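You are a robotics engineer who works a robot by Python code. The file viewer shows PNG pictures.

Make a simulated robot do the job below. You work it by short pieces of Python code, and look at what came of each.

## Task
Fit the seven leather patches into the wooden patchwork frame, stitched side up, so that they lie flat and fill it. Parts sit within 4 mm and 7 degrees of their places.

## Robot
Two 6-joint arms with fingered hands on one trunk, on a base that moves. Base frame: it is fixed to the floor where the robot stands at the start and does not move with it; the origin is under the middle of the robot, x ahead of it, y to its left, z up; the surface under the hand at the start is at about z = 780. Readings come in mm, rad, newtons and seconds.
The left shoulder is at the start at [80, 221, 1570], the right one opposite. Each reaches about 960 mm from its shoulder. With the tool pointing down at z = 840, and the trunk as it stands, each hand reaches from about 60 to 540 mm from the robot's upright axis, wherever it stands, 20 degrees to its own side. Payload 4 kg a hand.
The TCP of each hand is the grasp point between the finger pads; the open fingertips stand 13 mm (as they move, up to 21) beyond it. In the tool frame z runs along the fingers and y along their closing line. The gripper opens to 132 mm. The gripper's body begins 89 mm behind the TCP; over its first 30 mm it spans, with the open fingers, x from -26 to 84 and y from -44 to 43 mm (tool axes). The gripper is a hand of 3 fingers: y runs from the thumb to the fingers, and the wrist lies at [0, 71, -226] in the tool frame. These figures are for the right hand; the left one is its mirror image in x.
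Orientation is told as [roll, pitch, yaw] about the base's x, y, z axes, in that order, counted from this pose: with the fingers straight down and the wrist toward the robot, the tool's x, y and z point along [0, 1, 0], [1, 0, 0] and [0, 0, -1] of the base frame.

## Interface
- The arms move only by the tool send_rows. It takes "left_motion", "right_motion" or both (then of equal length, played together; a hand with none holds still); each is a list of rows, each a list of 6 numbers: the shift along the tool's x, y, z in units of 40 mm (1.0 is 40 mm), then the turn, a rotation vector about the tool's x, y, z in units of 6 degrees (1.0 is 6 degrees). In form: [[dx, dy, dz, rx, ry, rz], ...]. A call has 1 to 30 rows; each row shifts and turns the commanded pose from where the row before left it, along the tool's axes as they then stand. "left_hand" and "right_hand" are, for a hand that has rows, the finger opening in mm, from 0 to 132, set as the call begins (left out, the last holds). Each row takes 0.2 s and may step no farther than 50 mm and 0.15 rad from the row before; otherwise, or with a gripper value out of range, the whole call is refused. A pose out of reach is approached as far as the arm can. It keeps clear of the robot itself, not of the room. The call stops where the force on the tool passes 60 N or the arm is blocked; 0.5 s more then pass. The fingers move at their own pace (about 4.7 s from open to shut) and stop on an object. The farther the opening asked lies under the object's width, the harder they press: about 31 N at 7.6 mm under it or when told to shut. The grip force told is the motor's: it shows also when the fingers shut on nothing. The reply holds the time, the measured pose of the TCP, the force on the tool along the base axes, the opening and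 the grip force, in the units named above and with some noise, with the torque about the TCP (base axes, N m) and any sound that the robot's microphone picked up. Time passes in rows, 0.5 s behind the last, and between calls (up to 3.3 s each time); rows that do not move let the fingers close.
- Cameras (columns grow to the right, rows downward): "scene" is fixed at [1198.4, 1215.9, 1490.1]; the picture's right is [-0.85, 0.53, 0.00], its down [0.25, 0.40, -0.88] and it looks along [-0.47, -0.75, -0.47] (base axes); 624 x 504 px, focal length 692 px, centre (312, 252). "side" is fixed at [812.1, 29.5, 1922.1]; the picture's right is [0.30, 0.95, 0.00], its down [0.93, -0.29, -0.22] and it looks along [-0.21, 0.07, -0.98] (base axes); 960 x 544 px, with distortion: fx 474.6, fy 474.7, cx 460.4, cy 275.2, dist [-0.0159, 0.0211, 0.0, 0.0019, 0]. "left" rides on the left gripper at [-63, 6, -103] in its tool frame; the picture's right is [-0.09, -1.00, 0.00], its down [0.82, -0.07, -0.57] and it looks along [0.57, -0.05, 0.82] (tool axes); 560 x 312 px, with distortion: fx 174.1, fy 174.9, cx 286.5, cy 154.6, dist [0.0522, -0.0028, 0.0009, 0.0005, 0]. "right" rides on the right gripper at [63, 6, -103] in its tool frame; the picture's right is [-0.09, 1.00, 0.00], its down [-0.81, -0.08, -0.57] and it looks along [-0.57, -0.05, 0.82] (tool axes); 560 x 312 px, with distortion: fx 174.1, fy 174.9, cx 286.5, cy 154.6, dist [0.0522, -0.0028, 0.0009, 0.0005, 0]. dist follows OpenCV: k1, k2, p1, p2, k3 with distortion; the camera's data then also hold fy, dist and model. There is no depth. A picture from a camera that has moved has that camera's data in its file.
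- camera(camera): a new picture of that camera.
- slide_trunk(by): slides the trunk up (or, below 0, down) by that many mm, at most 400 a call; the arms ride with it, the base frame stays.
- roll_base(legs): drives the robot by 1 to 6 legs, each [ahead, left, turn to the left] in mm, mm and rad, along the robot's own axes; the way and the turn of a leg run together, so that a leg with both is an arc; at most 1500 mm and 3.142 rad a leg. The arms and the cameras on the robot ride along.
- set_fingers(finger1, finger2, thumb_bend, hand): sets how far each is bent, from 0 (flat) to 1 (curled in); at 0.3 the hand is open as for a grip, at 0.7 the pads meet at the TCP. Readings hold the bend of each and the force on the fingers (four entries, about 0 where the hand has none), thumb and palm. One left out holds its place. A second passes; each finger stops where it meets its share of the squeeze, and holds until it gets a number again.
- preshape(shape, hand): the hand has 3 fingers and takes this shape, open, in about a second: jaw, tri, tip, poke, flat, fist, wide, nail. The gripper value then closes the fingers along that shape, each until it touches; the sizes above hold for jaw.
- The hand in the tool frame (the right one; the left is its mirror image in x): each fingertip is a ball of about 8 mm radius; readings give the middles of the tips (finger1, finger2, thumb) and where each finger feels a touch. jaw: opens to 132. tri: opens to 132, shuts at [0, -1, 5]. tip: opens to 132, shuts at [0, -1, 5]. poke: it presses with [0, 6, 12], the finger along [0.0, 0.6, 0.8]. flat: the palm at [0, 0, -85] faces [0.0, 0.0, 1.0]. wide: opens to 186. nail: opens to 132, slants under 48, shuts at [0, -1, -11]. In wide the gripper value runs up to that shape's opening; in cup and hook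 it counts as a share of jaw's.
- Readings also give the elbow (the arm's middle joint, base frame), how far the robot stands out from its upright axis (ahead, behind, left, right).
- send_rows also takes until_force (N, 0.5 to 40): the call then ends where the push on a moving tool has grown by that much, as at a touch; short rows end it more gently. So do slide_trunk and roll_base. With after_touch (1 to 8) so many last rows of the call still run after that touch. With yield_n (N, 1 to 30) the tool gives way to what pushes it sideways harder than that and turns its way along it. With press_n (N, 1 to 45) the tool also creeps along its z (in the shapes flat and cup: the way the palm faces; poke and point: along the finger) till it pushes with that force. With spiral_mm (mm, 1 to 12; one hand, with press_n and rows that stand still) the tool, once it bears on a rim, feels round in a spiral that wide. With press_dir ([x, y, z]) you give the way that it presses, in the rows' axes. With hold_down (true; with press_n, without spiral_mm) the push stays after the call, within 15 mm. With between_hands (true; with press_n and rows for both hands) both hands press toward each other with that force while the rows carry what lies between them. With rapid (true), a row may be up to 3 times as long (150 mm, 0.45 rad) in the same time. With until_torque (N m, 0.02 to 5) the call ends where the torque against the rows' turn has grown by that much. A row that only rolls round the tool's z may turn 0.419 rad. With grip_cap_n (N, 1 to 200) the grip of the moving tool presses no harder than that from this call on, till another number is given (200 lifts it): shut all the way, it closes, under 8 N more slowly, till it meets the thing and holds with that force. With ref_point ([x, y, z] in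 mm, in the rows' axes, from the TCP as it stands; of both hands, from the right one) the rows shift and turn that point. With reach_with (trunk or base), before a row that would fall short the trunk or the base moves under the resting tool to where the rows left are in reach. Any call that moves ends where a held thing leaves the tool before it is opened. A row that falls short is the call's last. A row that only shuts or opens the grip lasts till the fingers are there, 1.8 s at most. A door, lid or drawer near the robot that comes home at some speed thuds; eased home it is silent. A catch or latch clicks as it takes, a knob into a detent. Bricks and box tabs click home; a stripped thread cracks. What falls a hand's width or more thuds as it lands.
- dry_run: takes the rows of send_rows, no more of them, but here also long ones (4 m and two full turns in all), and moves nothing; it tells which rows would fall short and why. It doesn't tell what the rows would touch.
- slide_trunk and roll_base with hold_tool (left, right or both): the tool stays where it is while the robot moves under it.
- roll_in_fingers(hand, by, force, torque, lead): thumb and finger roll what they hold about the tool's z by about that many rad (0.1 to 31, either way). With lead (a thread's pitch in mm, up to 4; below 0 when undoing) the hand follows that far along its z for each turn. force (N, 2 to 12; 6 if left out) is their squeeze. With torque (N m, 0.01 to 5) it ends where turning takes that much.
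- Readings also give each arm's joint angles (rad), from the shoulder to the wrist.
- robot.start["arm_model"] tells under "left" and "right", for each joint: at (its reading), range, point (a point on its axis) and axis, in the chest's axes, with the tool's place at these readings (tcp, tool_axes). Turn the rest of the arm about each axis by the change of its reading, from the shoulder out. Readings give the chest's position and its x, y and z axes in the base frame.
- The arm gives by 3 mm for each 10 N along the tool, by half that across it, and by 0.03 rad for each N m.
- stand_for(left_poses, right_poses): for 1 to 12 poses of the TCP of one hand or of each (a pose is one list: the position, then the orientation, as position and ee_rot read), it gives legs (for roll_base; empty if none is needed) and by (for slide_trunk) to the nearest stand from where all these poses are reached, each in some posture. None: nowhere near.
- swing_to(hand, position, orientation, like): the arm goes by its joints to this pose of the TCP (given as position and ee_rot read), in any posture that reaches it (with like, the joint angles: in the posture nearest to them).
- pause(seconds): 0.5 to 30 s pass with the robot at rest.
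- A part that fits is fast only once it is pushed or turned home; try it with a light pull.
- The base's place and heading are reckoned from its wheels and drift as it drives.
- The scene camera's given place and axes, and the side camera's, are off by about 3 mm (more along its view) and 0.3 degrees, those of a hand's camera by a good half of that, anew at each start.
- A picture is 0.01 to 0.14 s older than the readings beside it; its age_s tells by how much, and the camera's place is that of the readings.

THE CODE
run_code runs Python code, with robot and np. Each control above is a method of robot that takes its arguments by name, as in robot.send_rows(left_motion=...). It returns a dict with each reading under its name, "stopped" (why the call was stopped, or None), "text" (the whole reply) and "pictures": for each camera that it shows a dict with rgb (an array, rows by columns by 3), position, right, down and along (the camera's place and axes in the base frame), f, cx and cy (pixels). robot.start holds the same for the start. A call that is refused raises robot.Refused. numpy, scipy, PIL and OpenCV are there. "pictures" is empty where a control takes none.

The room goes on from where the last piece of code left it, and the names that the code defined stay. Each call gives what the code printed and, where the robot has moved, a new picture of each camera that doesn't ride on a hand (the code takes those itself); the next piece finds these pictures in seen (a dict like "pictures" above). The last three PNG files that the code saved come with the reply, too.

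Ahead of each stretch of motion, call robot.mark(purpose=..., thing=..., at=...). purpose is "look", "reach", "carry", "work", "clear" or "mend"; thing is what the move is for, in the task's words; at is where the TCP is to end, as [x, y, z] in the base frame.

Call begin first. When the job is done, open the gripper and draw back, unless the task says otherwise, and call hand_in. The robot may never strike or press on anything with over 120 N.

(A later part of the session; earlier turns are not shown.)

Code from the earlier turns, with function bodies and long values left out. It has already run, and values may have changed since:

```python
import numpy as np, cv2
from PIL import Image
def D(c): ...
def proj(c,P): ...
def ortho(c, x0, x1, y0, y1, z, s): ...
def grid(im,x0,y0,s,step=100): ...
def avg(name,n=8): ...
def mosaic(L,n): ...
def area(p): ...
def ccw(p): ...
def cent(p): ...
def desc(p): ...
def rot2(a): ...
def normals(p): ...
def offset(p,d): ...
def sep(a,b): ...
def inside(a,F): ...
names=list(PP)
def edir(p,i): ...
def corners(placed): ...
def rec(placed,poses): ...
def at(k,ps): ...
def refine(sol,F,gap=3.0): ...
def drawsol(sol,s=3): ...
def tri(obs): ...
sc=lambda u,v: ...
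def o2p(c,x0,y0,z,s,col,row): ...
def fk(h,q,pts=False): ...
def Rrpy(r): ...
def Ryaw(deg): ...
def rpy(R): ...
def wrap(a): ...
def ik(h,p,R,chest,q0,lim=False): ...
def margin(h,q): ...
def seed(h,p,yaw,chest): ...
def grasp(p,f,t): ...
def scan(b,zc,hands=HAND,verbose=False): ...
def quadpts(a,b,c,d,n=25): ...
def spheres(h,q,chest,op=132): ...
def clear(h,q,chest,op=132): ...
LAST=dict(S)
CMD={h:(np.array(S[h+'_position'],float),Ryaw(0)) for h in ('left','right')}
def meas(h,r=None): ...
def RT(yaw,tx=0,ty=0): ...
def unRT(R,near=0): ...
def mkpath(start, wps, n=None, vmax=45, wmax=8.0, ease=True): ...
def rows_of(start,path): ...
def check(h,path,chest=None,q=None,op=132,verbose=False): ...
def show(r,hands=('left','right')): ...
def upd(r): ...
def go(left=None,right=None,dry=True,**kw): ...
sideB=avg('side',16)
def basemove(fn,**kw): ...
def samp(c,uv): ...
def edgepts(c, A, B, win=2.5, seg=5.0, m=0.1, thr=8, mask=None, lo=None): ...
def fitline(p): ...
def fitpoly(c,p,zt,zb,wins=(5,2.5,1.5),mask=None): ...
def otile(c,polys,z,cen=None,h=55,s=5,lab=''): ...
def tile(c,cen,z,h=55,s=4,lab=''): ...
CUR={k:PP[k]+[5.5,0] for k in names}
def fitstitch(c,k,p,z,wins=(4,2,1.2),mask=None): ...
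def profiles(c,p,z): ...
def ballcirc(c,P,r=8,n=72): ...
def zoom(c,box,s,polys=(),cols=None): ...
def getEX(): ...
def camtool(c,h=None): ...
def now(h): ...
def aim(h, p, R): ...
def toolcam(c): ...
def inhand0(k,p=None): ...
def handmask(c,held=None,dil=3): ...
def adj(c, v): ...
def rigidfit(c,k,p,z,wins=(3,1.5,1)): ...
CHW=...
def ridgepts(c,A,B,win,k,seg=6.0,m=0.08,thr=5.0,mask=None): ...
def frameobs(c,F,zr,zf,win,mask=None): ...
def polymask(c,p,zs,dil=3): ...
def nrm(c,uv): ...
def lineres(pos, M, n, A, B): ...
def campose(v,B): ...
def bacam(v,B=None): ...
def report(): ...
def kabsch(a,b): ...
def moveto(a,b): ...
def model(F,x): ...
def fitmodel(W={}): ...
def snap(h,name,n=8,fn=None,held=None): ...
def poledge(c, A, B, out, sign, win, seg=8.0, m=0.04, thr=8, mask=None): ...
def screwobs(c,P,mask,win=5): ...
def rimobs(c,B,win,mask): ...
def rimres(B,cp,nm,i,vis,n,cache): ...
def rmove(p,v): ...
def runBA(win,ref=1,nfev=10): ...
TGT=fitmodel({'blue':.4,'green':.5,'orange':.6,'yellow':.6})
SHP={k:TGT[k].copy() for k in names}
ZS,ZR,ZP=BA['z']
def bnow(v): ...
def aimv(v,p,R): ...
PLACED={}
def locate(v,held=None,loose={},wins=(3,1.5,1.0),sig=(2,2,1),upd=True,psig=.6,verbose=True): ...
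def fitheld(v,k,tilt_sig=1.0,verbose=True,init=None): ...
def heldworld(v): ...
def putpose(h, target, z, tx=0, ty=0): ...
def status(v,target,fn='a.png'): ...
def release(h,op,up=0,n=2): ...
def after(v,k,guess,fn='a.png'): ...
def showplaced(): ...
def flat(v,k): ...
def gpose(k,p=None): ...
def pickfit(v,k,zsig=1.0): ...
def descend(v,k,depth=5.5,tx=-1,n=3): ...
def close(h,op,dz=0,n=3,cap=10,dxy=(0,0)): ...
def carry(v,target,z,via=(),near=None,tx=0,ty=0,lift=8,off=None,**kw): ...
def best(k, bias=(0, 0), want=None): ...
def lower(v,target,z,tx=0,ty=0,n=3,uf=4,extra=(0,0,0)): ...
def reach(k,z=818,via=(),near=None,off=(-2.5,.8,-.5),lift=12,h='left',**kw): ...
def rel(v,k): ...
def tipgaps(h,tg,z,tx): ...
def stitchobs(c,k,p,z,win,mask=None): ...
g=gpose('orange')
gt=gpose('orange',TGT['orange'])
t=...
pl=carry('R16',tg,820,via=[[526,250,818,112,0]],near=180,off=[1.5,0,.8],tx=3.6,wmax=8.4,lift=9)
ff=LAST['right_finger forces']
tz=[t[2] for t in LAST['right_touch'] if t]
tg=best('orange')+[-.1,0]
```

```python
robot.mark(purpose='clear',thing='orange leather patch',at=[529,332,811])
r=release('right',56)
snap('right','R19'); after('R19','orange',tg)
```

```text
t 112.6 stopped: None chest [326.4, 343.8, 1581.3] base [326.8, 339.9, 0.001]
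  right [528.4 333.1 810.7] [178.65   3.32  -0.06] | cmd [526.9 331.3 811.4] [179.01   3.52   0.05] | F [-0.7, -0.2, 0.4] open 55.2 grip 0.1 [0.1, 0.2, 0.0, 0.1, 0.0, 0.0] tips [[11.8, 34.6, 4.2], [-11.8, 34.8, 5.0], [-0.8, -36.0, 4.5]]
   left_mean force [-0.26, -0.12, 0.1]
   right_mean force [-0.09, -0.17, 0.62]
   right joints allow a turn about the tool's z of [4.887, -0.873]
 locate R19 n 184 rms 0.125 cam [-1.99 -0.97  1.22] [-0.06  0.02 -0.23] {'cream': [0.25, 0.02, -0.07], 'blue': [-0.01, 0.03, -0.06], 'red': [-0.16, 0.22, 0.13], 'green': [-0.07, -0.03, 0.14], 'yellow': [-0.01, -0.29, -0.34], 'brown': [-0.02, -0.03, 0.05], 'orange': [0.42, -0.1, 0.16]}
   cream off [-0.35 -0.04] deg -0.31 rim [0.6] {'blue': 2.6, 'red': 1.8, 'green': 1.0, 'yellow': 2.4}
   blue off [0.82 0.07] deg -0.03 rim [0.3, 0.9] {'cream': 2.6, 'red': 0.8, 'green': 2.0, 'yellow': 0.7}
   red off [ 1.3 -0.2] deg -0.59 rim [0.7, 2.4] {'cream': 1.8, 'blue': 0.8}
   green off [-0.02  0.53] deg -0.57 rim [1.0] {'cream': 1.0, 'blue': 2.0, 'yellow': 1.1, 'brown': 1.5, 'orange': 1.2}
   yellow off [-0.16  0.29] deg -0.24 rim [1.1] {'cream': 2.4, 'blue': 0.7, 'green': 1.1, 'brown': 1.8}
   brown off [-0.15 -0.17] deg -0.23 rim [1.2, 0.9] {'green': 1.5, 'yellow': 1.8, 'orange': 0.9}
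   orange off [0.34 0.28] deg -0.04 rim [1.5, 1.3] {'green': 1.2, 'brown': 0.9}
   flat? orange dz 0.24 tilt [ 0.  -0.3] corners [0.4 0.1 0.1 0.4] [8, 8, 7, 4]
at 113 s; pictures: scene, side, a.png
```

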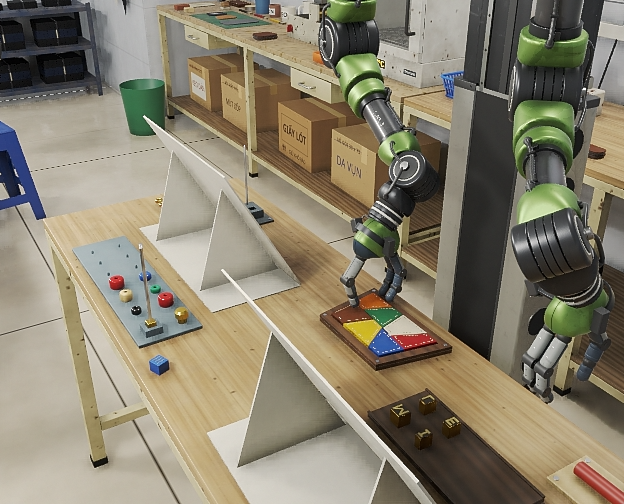

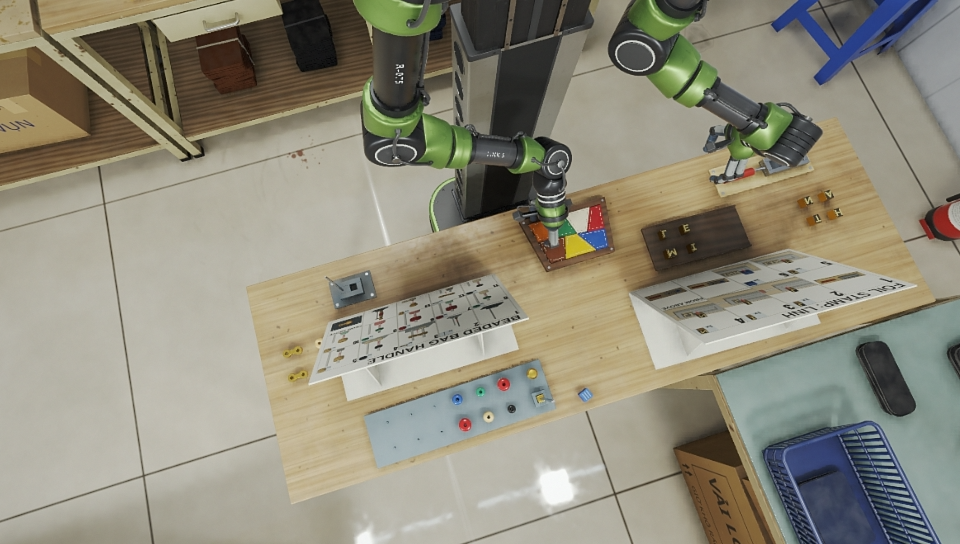

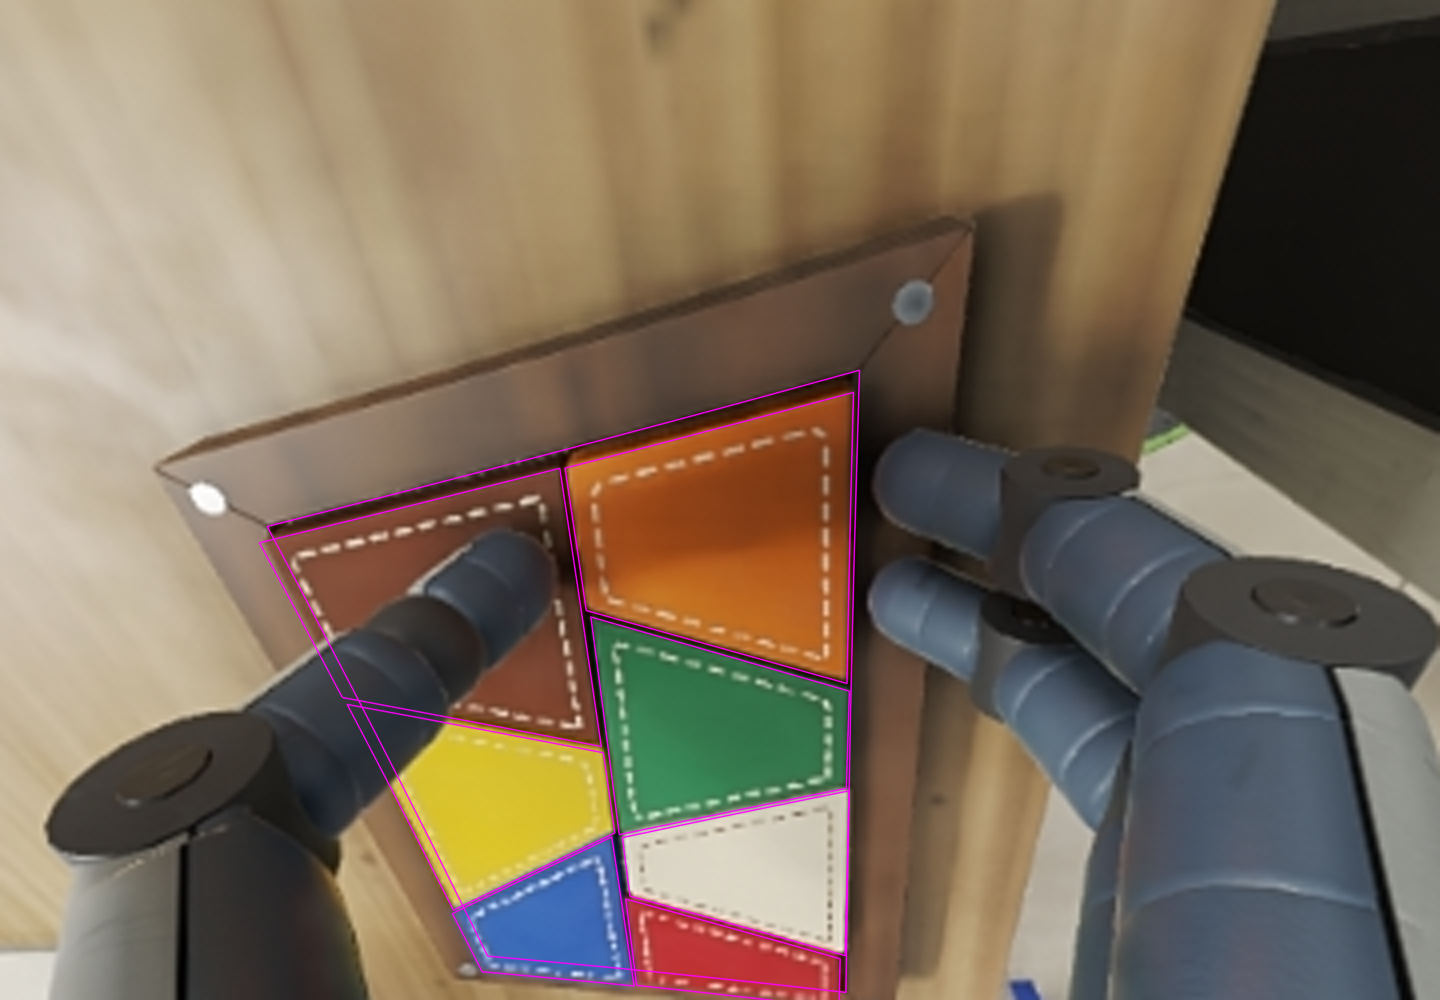

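```python
s,Rs=CMD['right']; pl=[(s+[0,0,16],Rs)]; pl+=mkpath(pl[-1],[[545,335,935,172]])
check('right',pl,op=100)
robot.mark(purpose='clear',thing='patchwork frame',at=[545,335,935])
r=go(right=pl,right_hand=100)
snap('right','R20',fn='a.png'); locate('R20',wins=(1.5,1.2,1)); showplaced()
for k in names: flat('R20',k)
sE=avg('scene',8); dE=avg('side',8)
Image.fromarray(np.hstack([zoom(sE,(305,275,465,385),5),cv2.resize(tile(bacam('R20'),(560,400),ZP,120,3),(550,550))])).save('b.png')
Image.fromarray(np.vstack([ortho(c,420,1000,-430,1150,780,.9) for c in (sideB,dE)])).save('c.png')
```

```text
right n 5 margin (0.48, 0, 0) clear (135, 'sign1', 0) err 0.0 dq 0.13 q [-1.26 -0.38  0.    1.89 -0.69 -1.42 -1.66]
t 114.2 stopped: None chest [326.4, 343.8, 1581.3] base [326.8, 339.9, 0.001]
  right [547.3 335.5 935.9] [172.    -0.06  -0.  ] | cmd [545. 335. 935.] [172.   0.   0.] | F [0.6, 0.7, -0.4] open 99.1 grip 0.2 [0.0, 0.1, 0.1, 0.0, 0.0, 0.0] tips [[12.1, 58.2, 5.2], [-12.7, 57.5, 5.0], [-0.4, -59.4, 4.1]]
   right joints allow a turn about the tool's z of [0.873, -1.047]
 locate R20 n 195 rms 0.147 cam [-1.98  0.53  1.35] [-0.06  0.09 -0.03] {'cream': [-0.18, 0.01, 0.05], 'blue': [0.02, -0.17, 0.12], 'red': [0.36, -0.03, 0.21], 'green': [0.03, -0.01, 0.06], 'yellow': [0.05, 2.0, -0.32], 'brown': [-0.06, -0.12, -0.17], 'orange': [0.05, -0.03, -0.03]}
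   cream off [-0.52 -0.03] deg -0.26 rim [0.5] {'blue': 2.8, 'red': 2.1, 'green': 1.1, 'yellow': 1.8}
   blue off [ 0.84 -0.1 ] deg 0.09 rim [0.3, 1.0] {'cream': 2.8, 'red': 0.5, 'green': 2.1, 'yellow': -1.3}
   red off [ 1.65 -0.23] deg -0.39 rim [0.8, 2.8] {'cream': 2.1, 'blue': 0.5}
   green off [0.   0.52] deg -0.5 rim [1.0] {'cream': 1.1, 'blue': 2.1, 'yellow': 0.9, 'brown': 1.6, 'orange': 1.3}
   yellow off [-0.11  2.29] deg -0.57 rim [0.9] {'cream': 1.8, 'blue': -1.3, 'green': 0.9, 'brown': 3.7}
   brown off [-0.2  -0.29] deg -0.4 rim [1.2, 0.7] {'green': 1.6, 'yellow': 3.7, 'orange': 0.7}
   orange off [0.39 0.24] deg -0.07 rim [1.5, 1.3] {'green': 1.3, 'brown': 0.7}
   flat? orange dz 0.96 tilt [-2.   1.3] corners [-0.   0.3  2.4  1. ] [8, 8, 7, 3]
   flat? green dz 0.19 tilt [-0.1  1.1] corners [-0.4  0.7  0.8 -0.1] [8, 4, 8, 9]
   flat? yellow dz 5.07 tilt [7.1 5.3] corners [ 9.1  5.8 -1.3  8.1] [4, 5, 10, 9]
   flat? blue dz 2.01 tilt [-1.1 -1.1] corners [2.7 2.1 1.1 2.3] [3, 2, 10, 8]
   flat? red dz 0.65 tilt [1.3 0.7] corners [ 1.6  1.  -0.4  0.6] [3, 8, 5, 4]
   flat? cream dz 3.32 tilt [14.7 -5.8] corners [-7.   2.   8.5 10.6] [8, 3, 7, 7]
   flat? brown dz -0.90 tilt [-0.5 -0.1] corners [-1.  -1.3 -0.7 -0.6] [8, 9, 9, 5]
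at 114 s; pictures: scene, side, a.png, b.png, c.png
```

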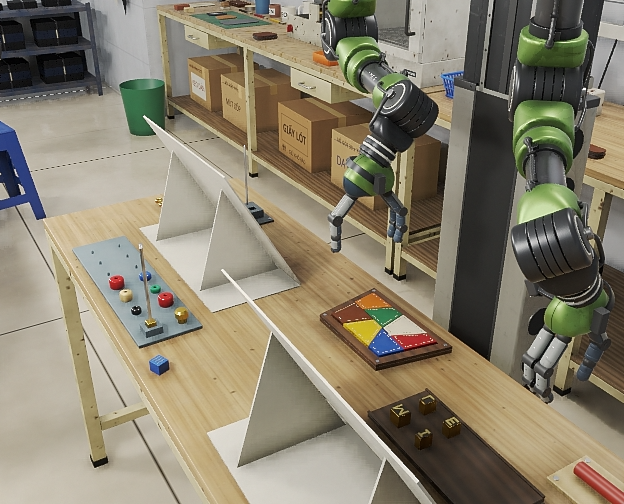

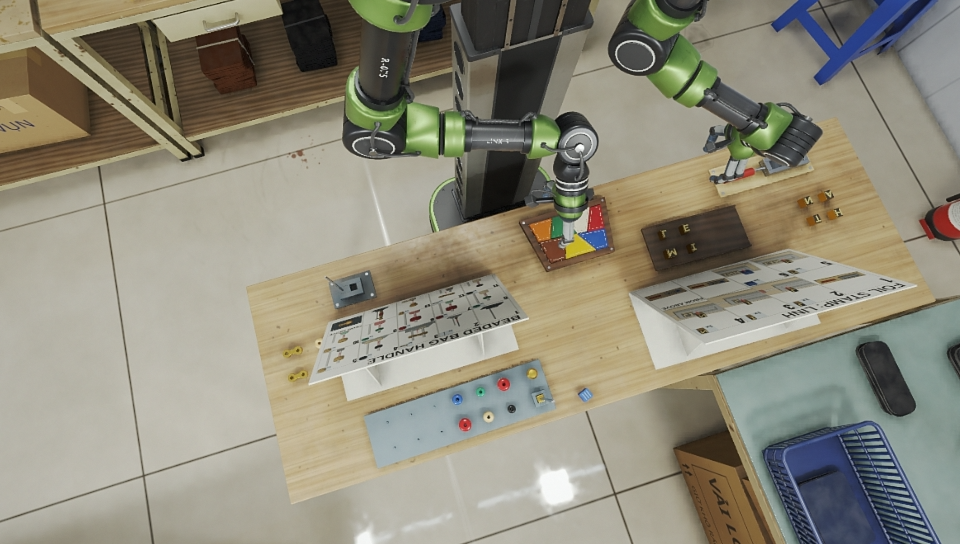

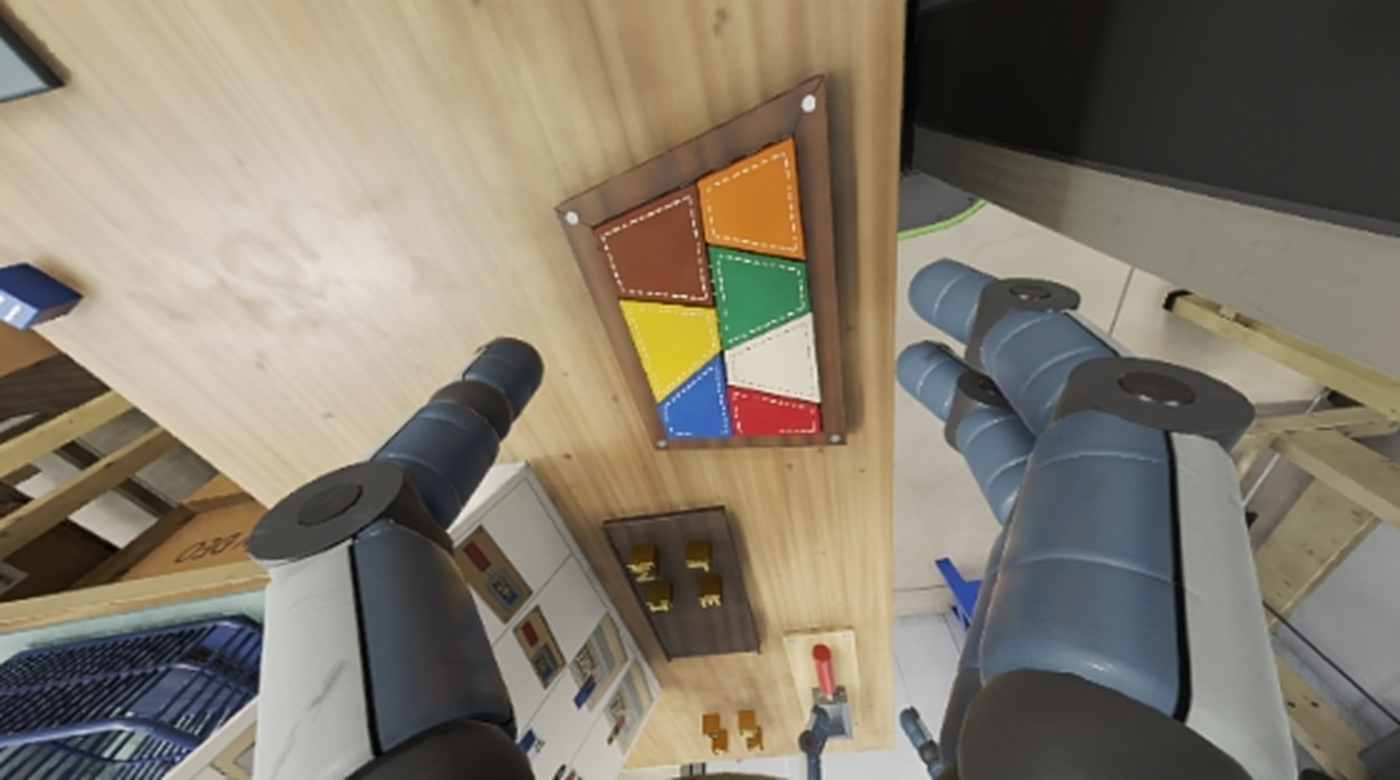

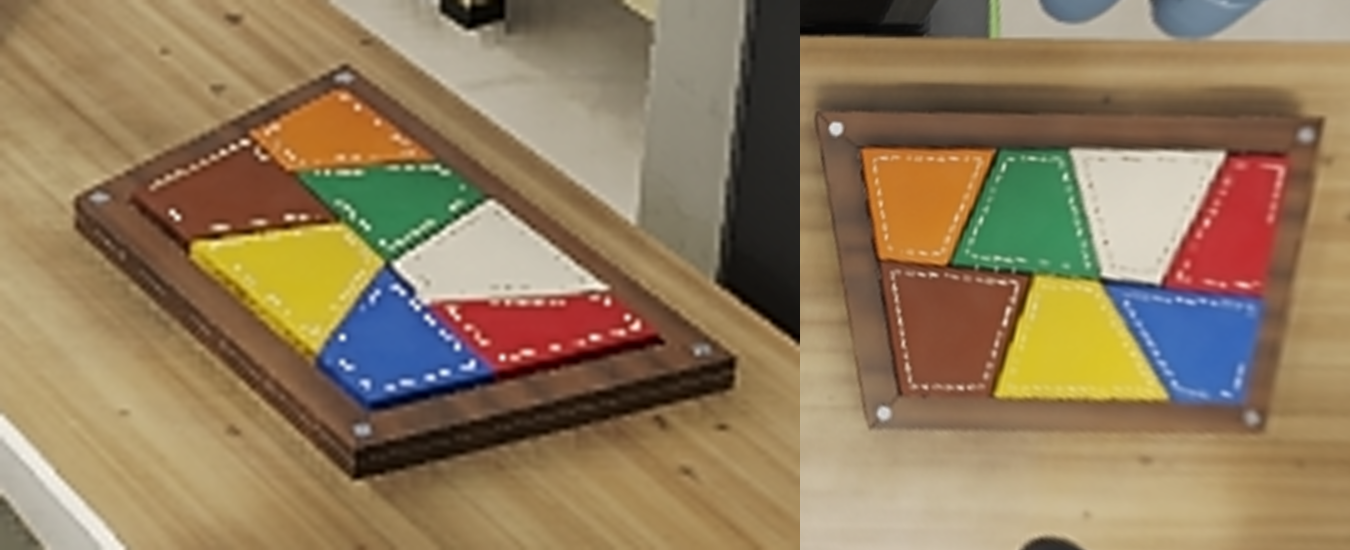

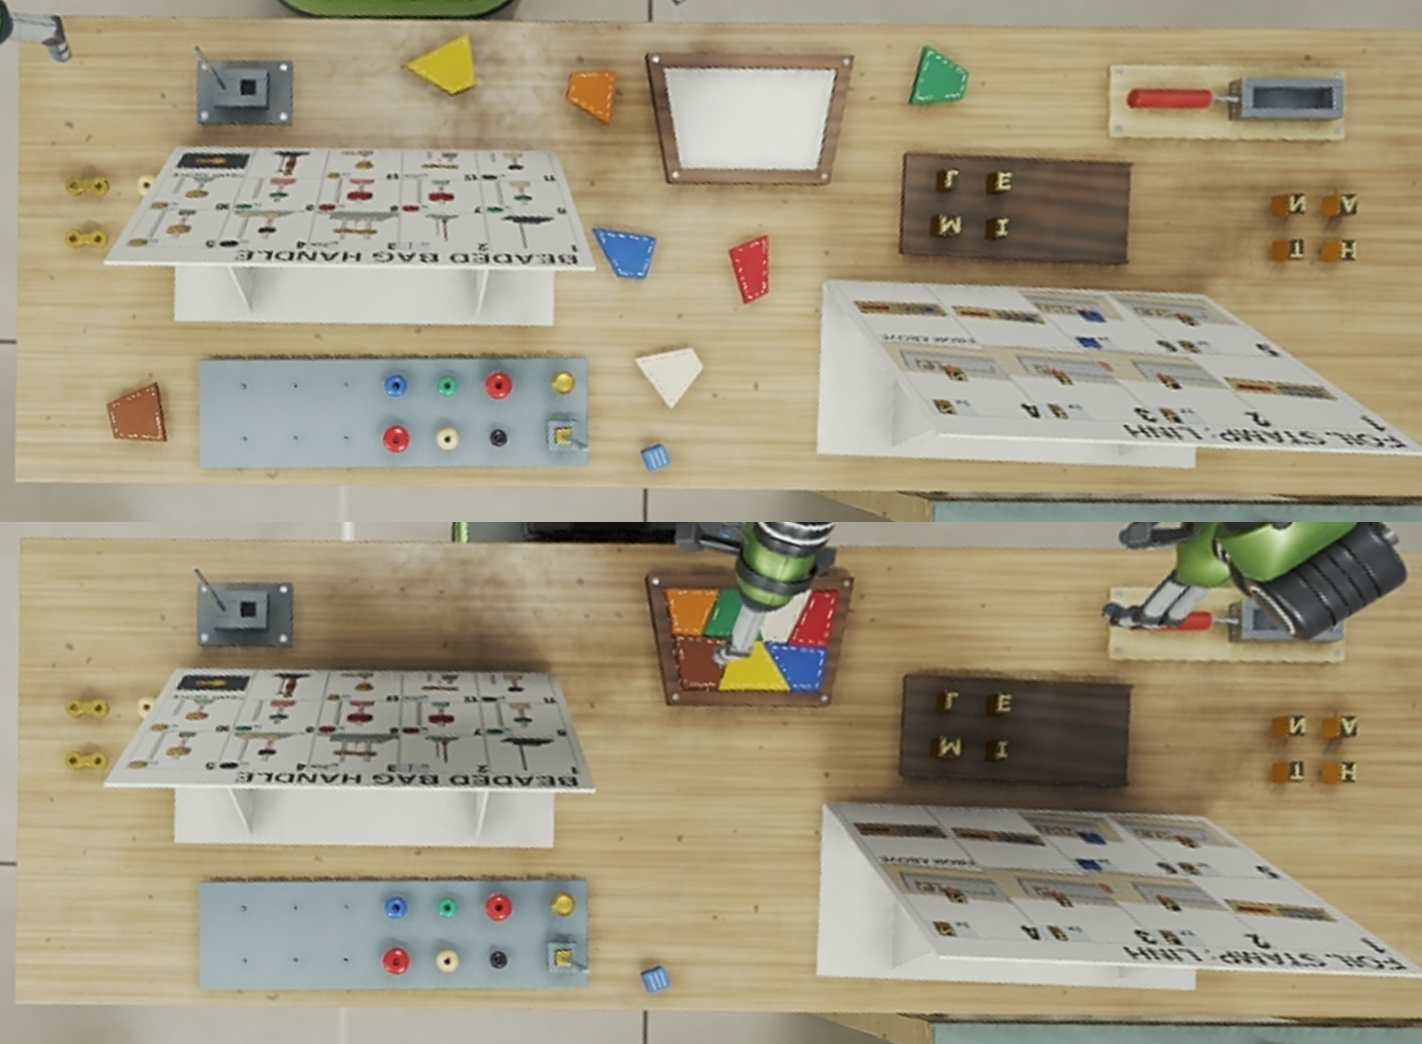

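```python
PLACED['yellow']=rmove(TGT['yellow'],[-.2,.3,0]); CHW['yellow']=(0,.1,.9)
_rp=ridgepts
def ridgepts(c,A,B,win,k,**kw): return _rp(c,A,B,min(win,1.0),k,**kw)
locate('R20',wins=(1,1)); showplaced()
for v,ks in (('R20',names),('R19',['orange','green','yellow','cream']),('L42',['green','yellow','cream','red'])):
    print(v)
    for k in ks: flat(v,k)
c=bacam('R20'); dn=lambda P:proj(c,np.vstack([np.linspace(P[i],P[(i+1)%4],12) for i in range(4)]))
Image.fromarray(np.hstack([zoom(c,(215,25,345,185),6),zoom(c,(215,25,345,185),6,[dn(np.c_[q,np.full(4,ZP)]) for q in PLACED.values()])])).save('a.png')
```

```text
locate R20 n 192 rms 0.155 cam [-1.87  0.65  1.33] [-0.05  0.08 -0.06] {'cream': [-0.05, 0.09, 0.01], 'blue': [-0.07, 0.1, 0.0], 'red': [-0.04, 0.03, 0.07], 'green': [0.0, 0.05, 0.04], 'yellow': [0.21, -0.38, -0.8], 'brown': [0.0, 0.07, -0.03], 'orange': [-0.02, 0.05, 0.09]}
   cream off [-0.58  0.06] deg -0.25 rim [0.4] {'blue': 2.8, 'red': 2.1, 'green': 1.1, 'yellow': 2.9}
   blue off [ 0.78 -0.  ] deg 0.09 rim [0.4, 1.0] {'cream': 2.8, 'red': 0.5, 'green': 2.1, 'yellow': 0.9}
   red off [ 1.61 -0.2 ] deg -0.32 rim [0.8, 2.7] {'cream': 2.1, 'blue': 0.5}
   green off [0.   0.56] deg -0.46 rim [1.0] {'cream': 1.1, 'blue': 2.1, 'yellow': 1.2, 'brown': 1.6, 'orange': 1.3}
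   yellow off [ 0.01 -0.08] deg -0.8 rim [0.5] {'cream': 2.9, 'blue': 0.9, 'green': 1.2, 'brown': 1.3}
   brown off [-0.2  -0.22] deg -0.43 rim [1.2, 0.8] {'green': 1.6, 'yellow': 1.3, 'orange': 0.7}
   orange off [0.36 0.29] deg 0.02 rim [1.5, 1.4] {'green': 1.3, 'brown': 0.7}
R20
   flat? orange dz 1.11 tilt [-1.8  1.1] corners [0.2 0.5 2.4 1.2] [8, 8, 7, 3]
   flat? green dz 0.29 tilt [-0.1  1.3] corners [-0.3  1.   1.  -0.1] [8, 4, 8, 9]
   flat? yellow dz 0.36 tilt [ 4.7 -3.5] corners [-0.5 -3.  -1.3  5.2] [3, 6, 8, 0]
   flat? blue dz 2.13 tilt [-1.2 -1.1] corners [2.8 2.2 1.1 2.5] [3, 2, 10, 8]
   flat? red dz 0.75 tilt [1.1 1. ] corners [ 1.8  1.2 -0.3  0.5] [3, 8, 5, 4]
   flat? cream dz -0.80 tilt [-1.1  0. ] corners [-0.2 -0.5 -1.  -1.5] [8, 3, 8, 6]
   flat? brown dz -0.78 tilt [-0.6 -0. ] corners [-0.9 -1.2 -0.5 -0.5] [8, 9, 9, 5]
R19
   flat? orange dz 0.29 tilt [-0.  -0.4] corners [0.5 0.1 0.1 0.5] [8, 8, 7, 4]
   flat? green dz 0.25 tilt [-0.5 -0.3] corners [ 0.2 -0.   0.2  0.6] [8, 4, 8, 9]
   flat? yellow dz -0.24 tilt [-1.1 -0.5] corners [-0.7 -0.2  0.6 -0.8] [4, 5, 7, 0]
   flat? cream dz 0.05 tilt [-0.6 -0.1] corners [ 0.3  0.2 -0.  -0.3] [8, 3, 8, 9]
L42
   flat? green dz -0.75 tilt [0.3 0.4] corners [-0.8 -0.5 -0.6 -1. ] [8, 4, 8, 9]
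   flat? yellow dz -0.23 tilt [0.1 0.6] corners [ 0.1  0.1 -0.5 -0.4] [4, 8, 11, 7]
   flat? cream dz -1.33 tilt [ 1.1 -0.7] corners [-2.2 -1.2 -0.7 -0.9] [8, 3, 9, 9]
   flat? red dz -1.81 tilt [2.7 3.1] corners [ 1.  -0.2 -4.6 -2.8] [3, 9, 5, 9]
at 114 s; pictures: a.png
```

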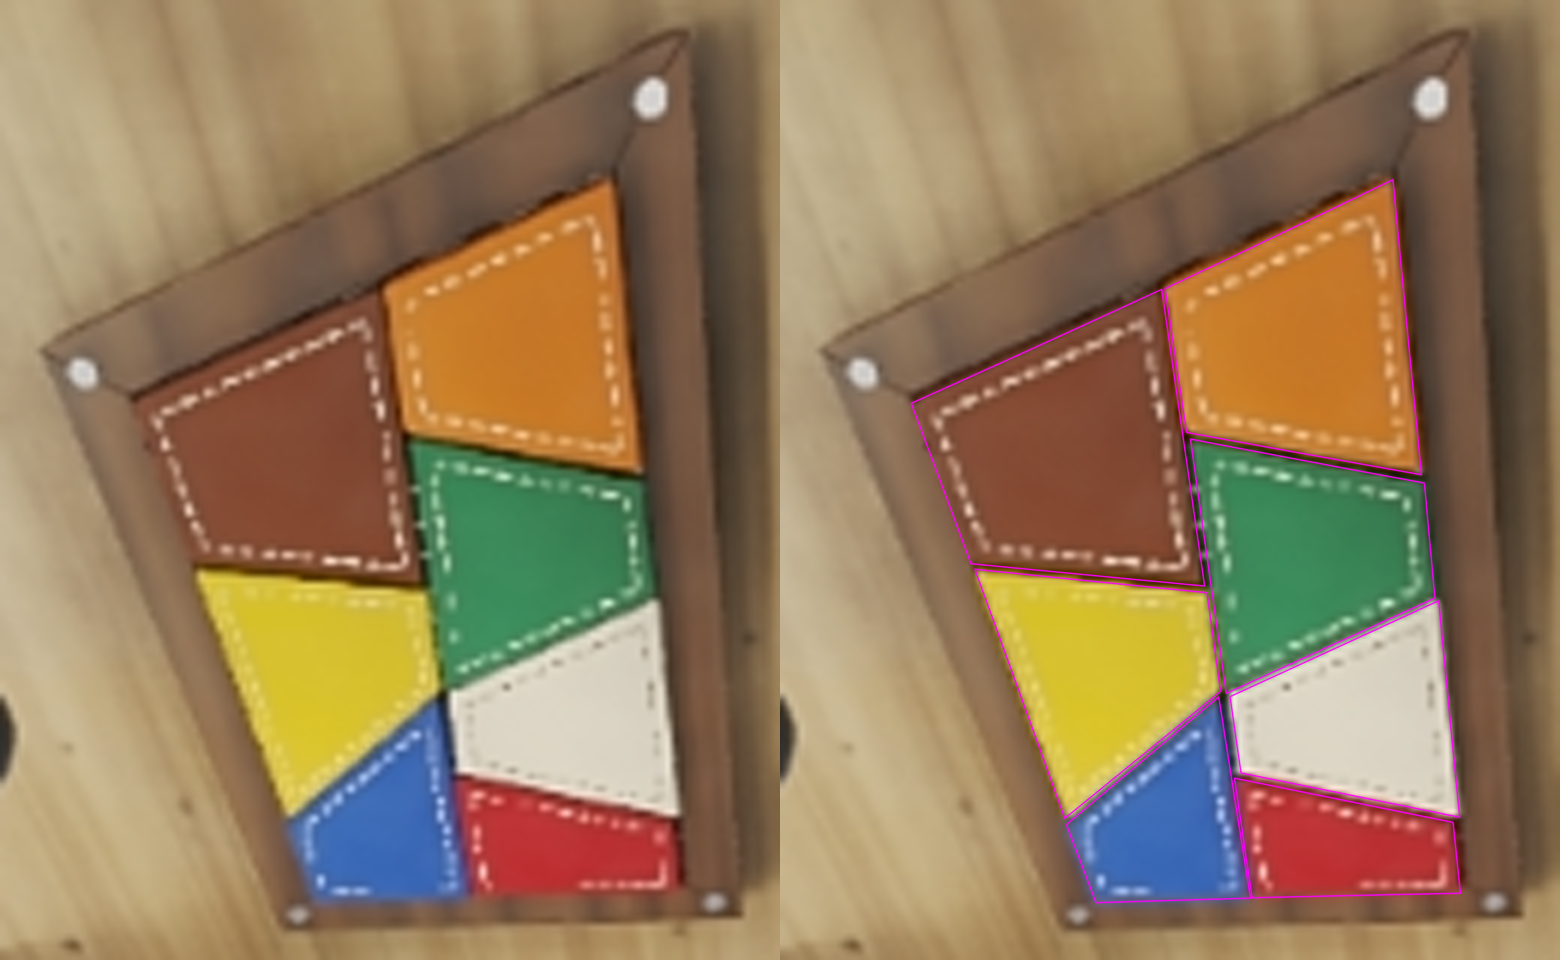

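Request:
hand_in()

```text
Handed in.
```

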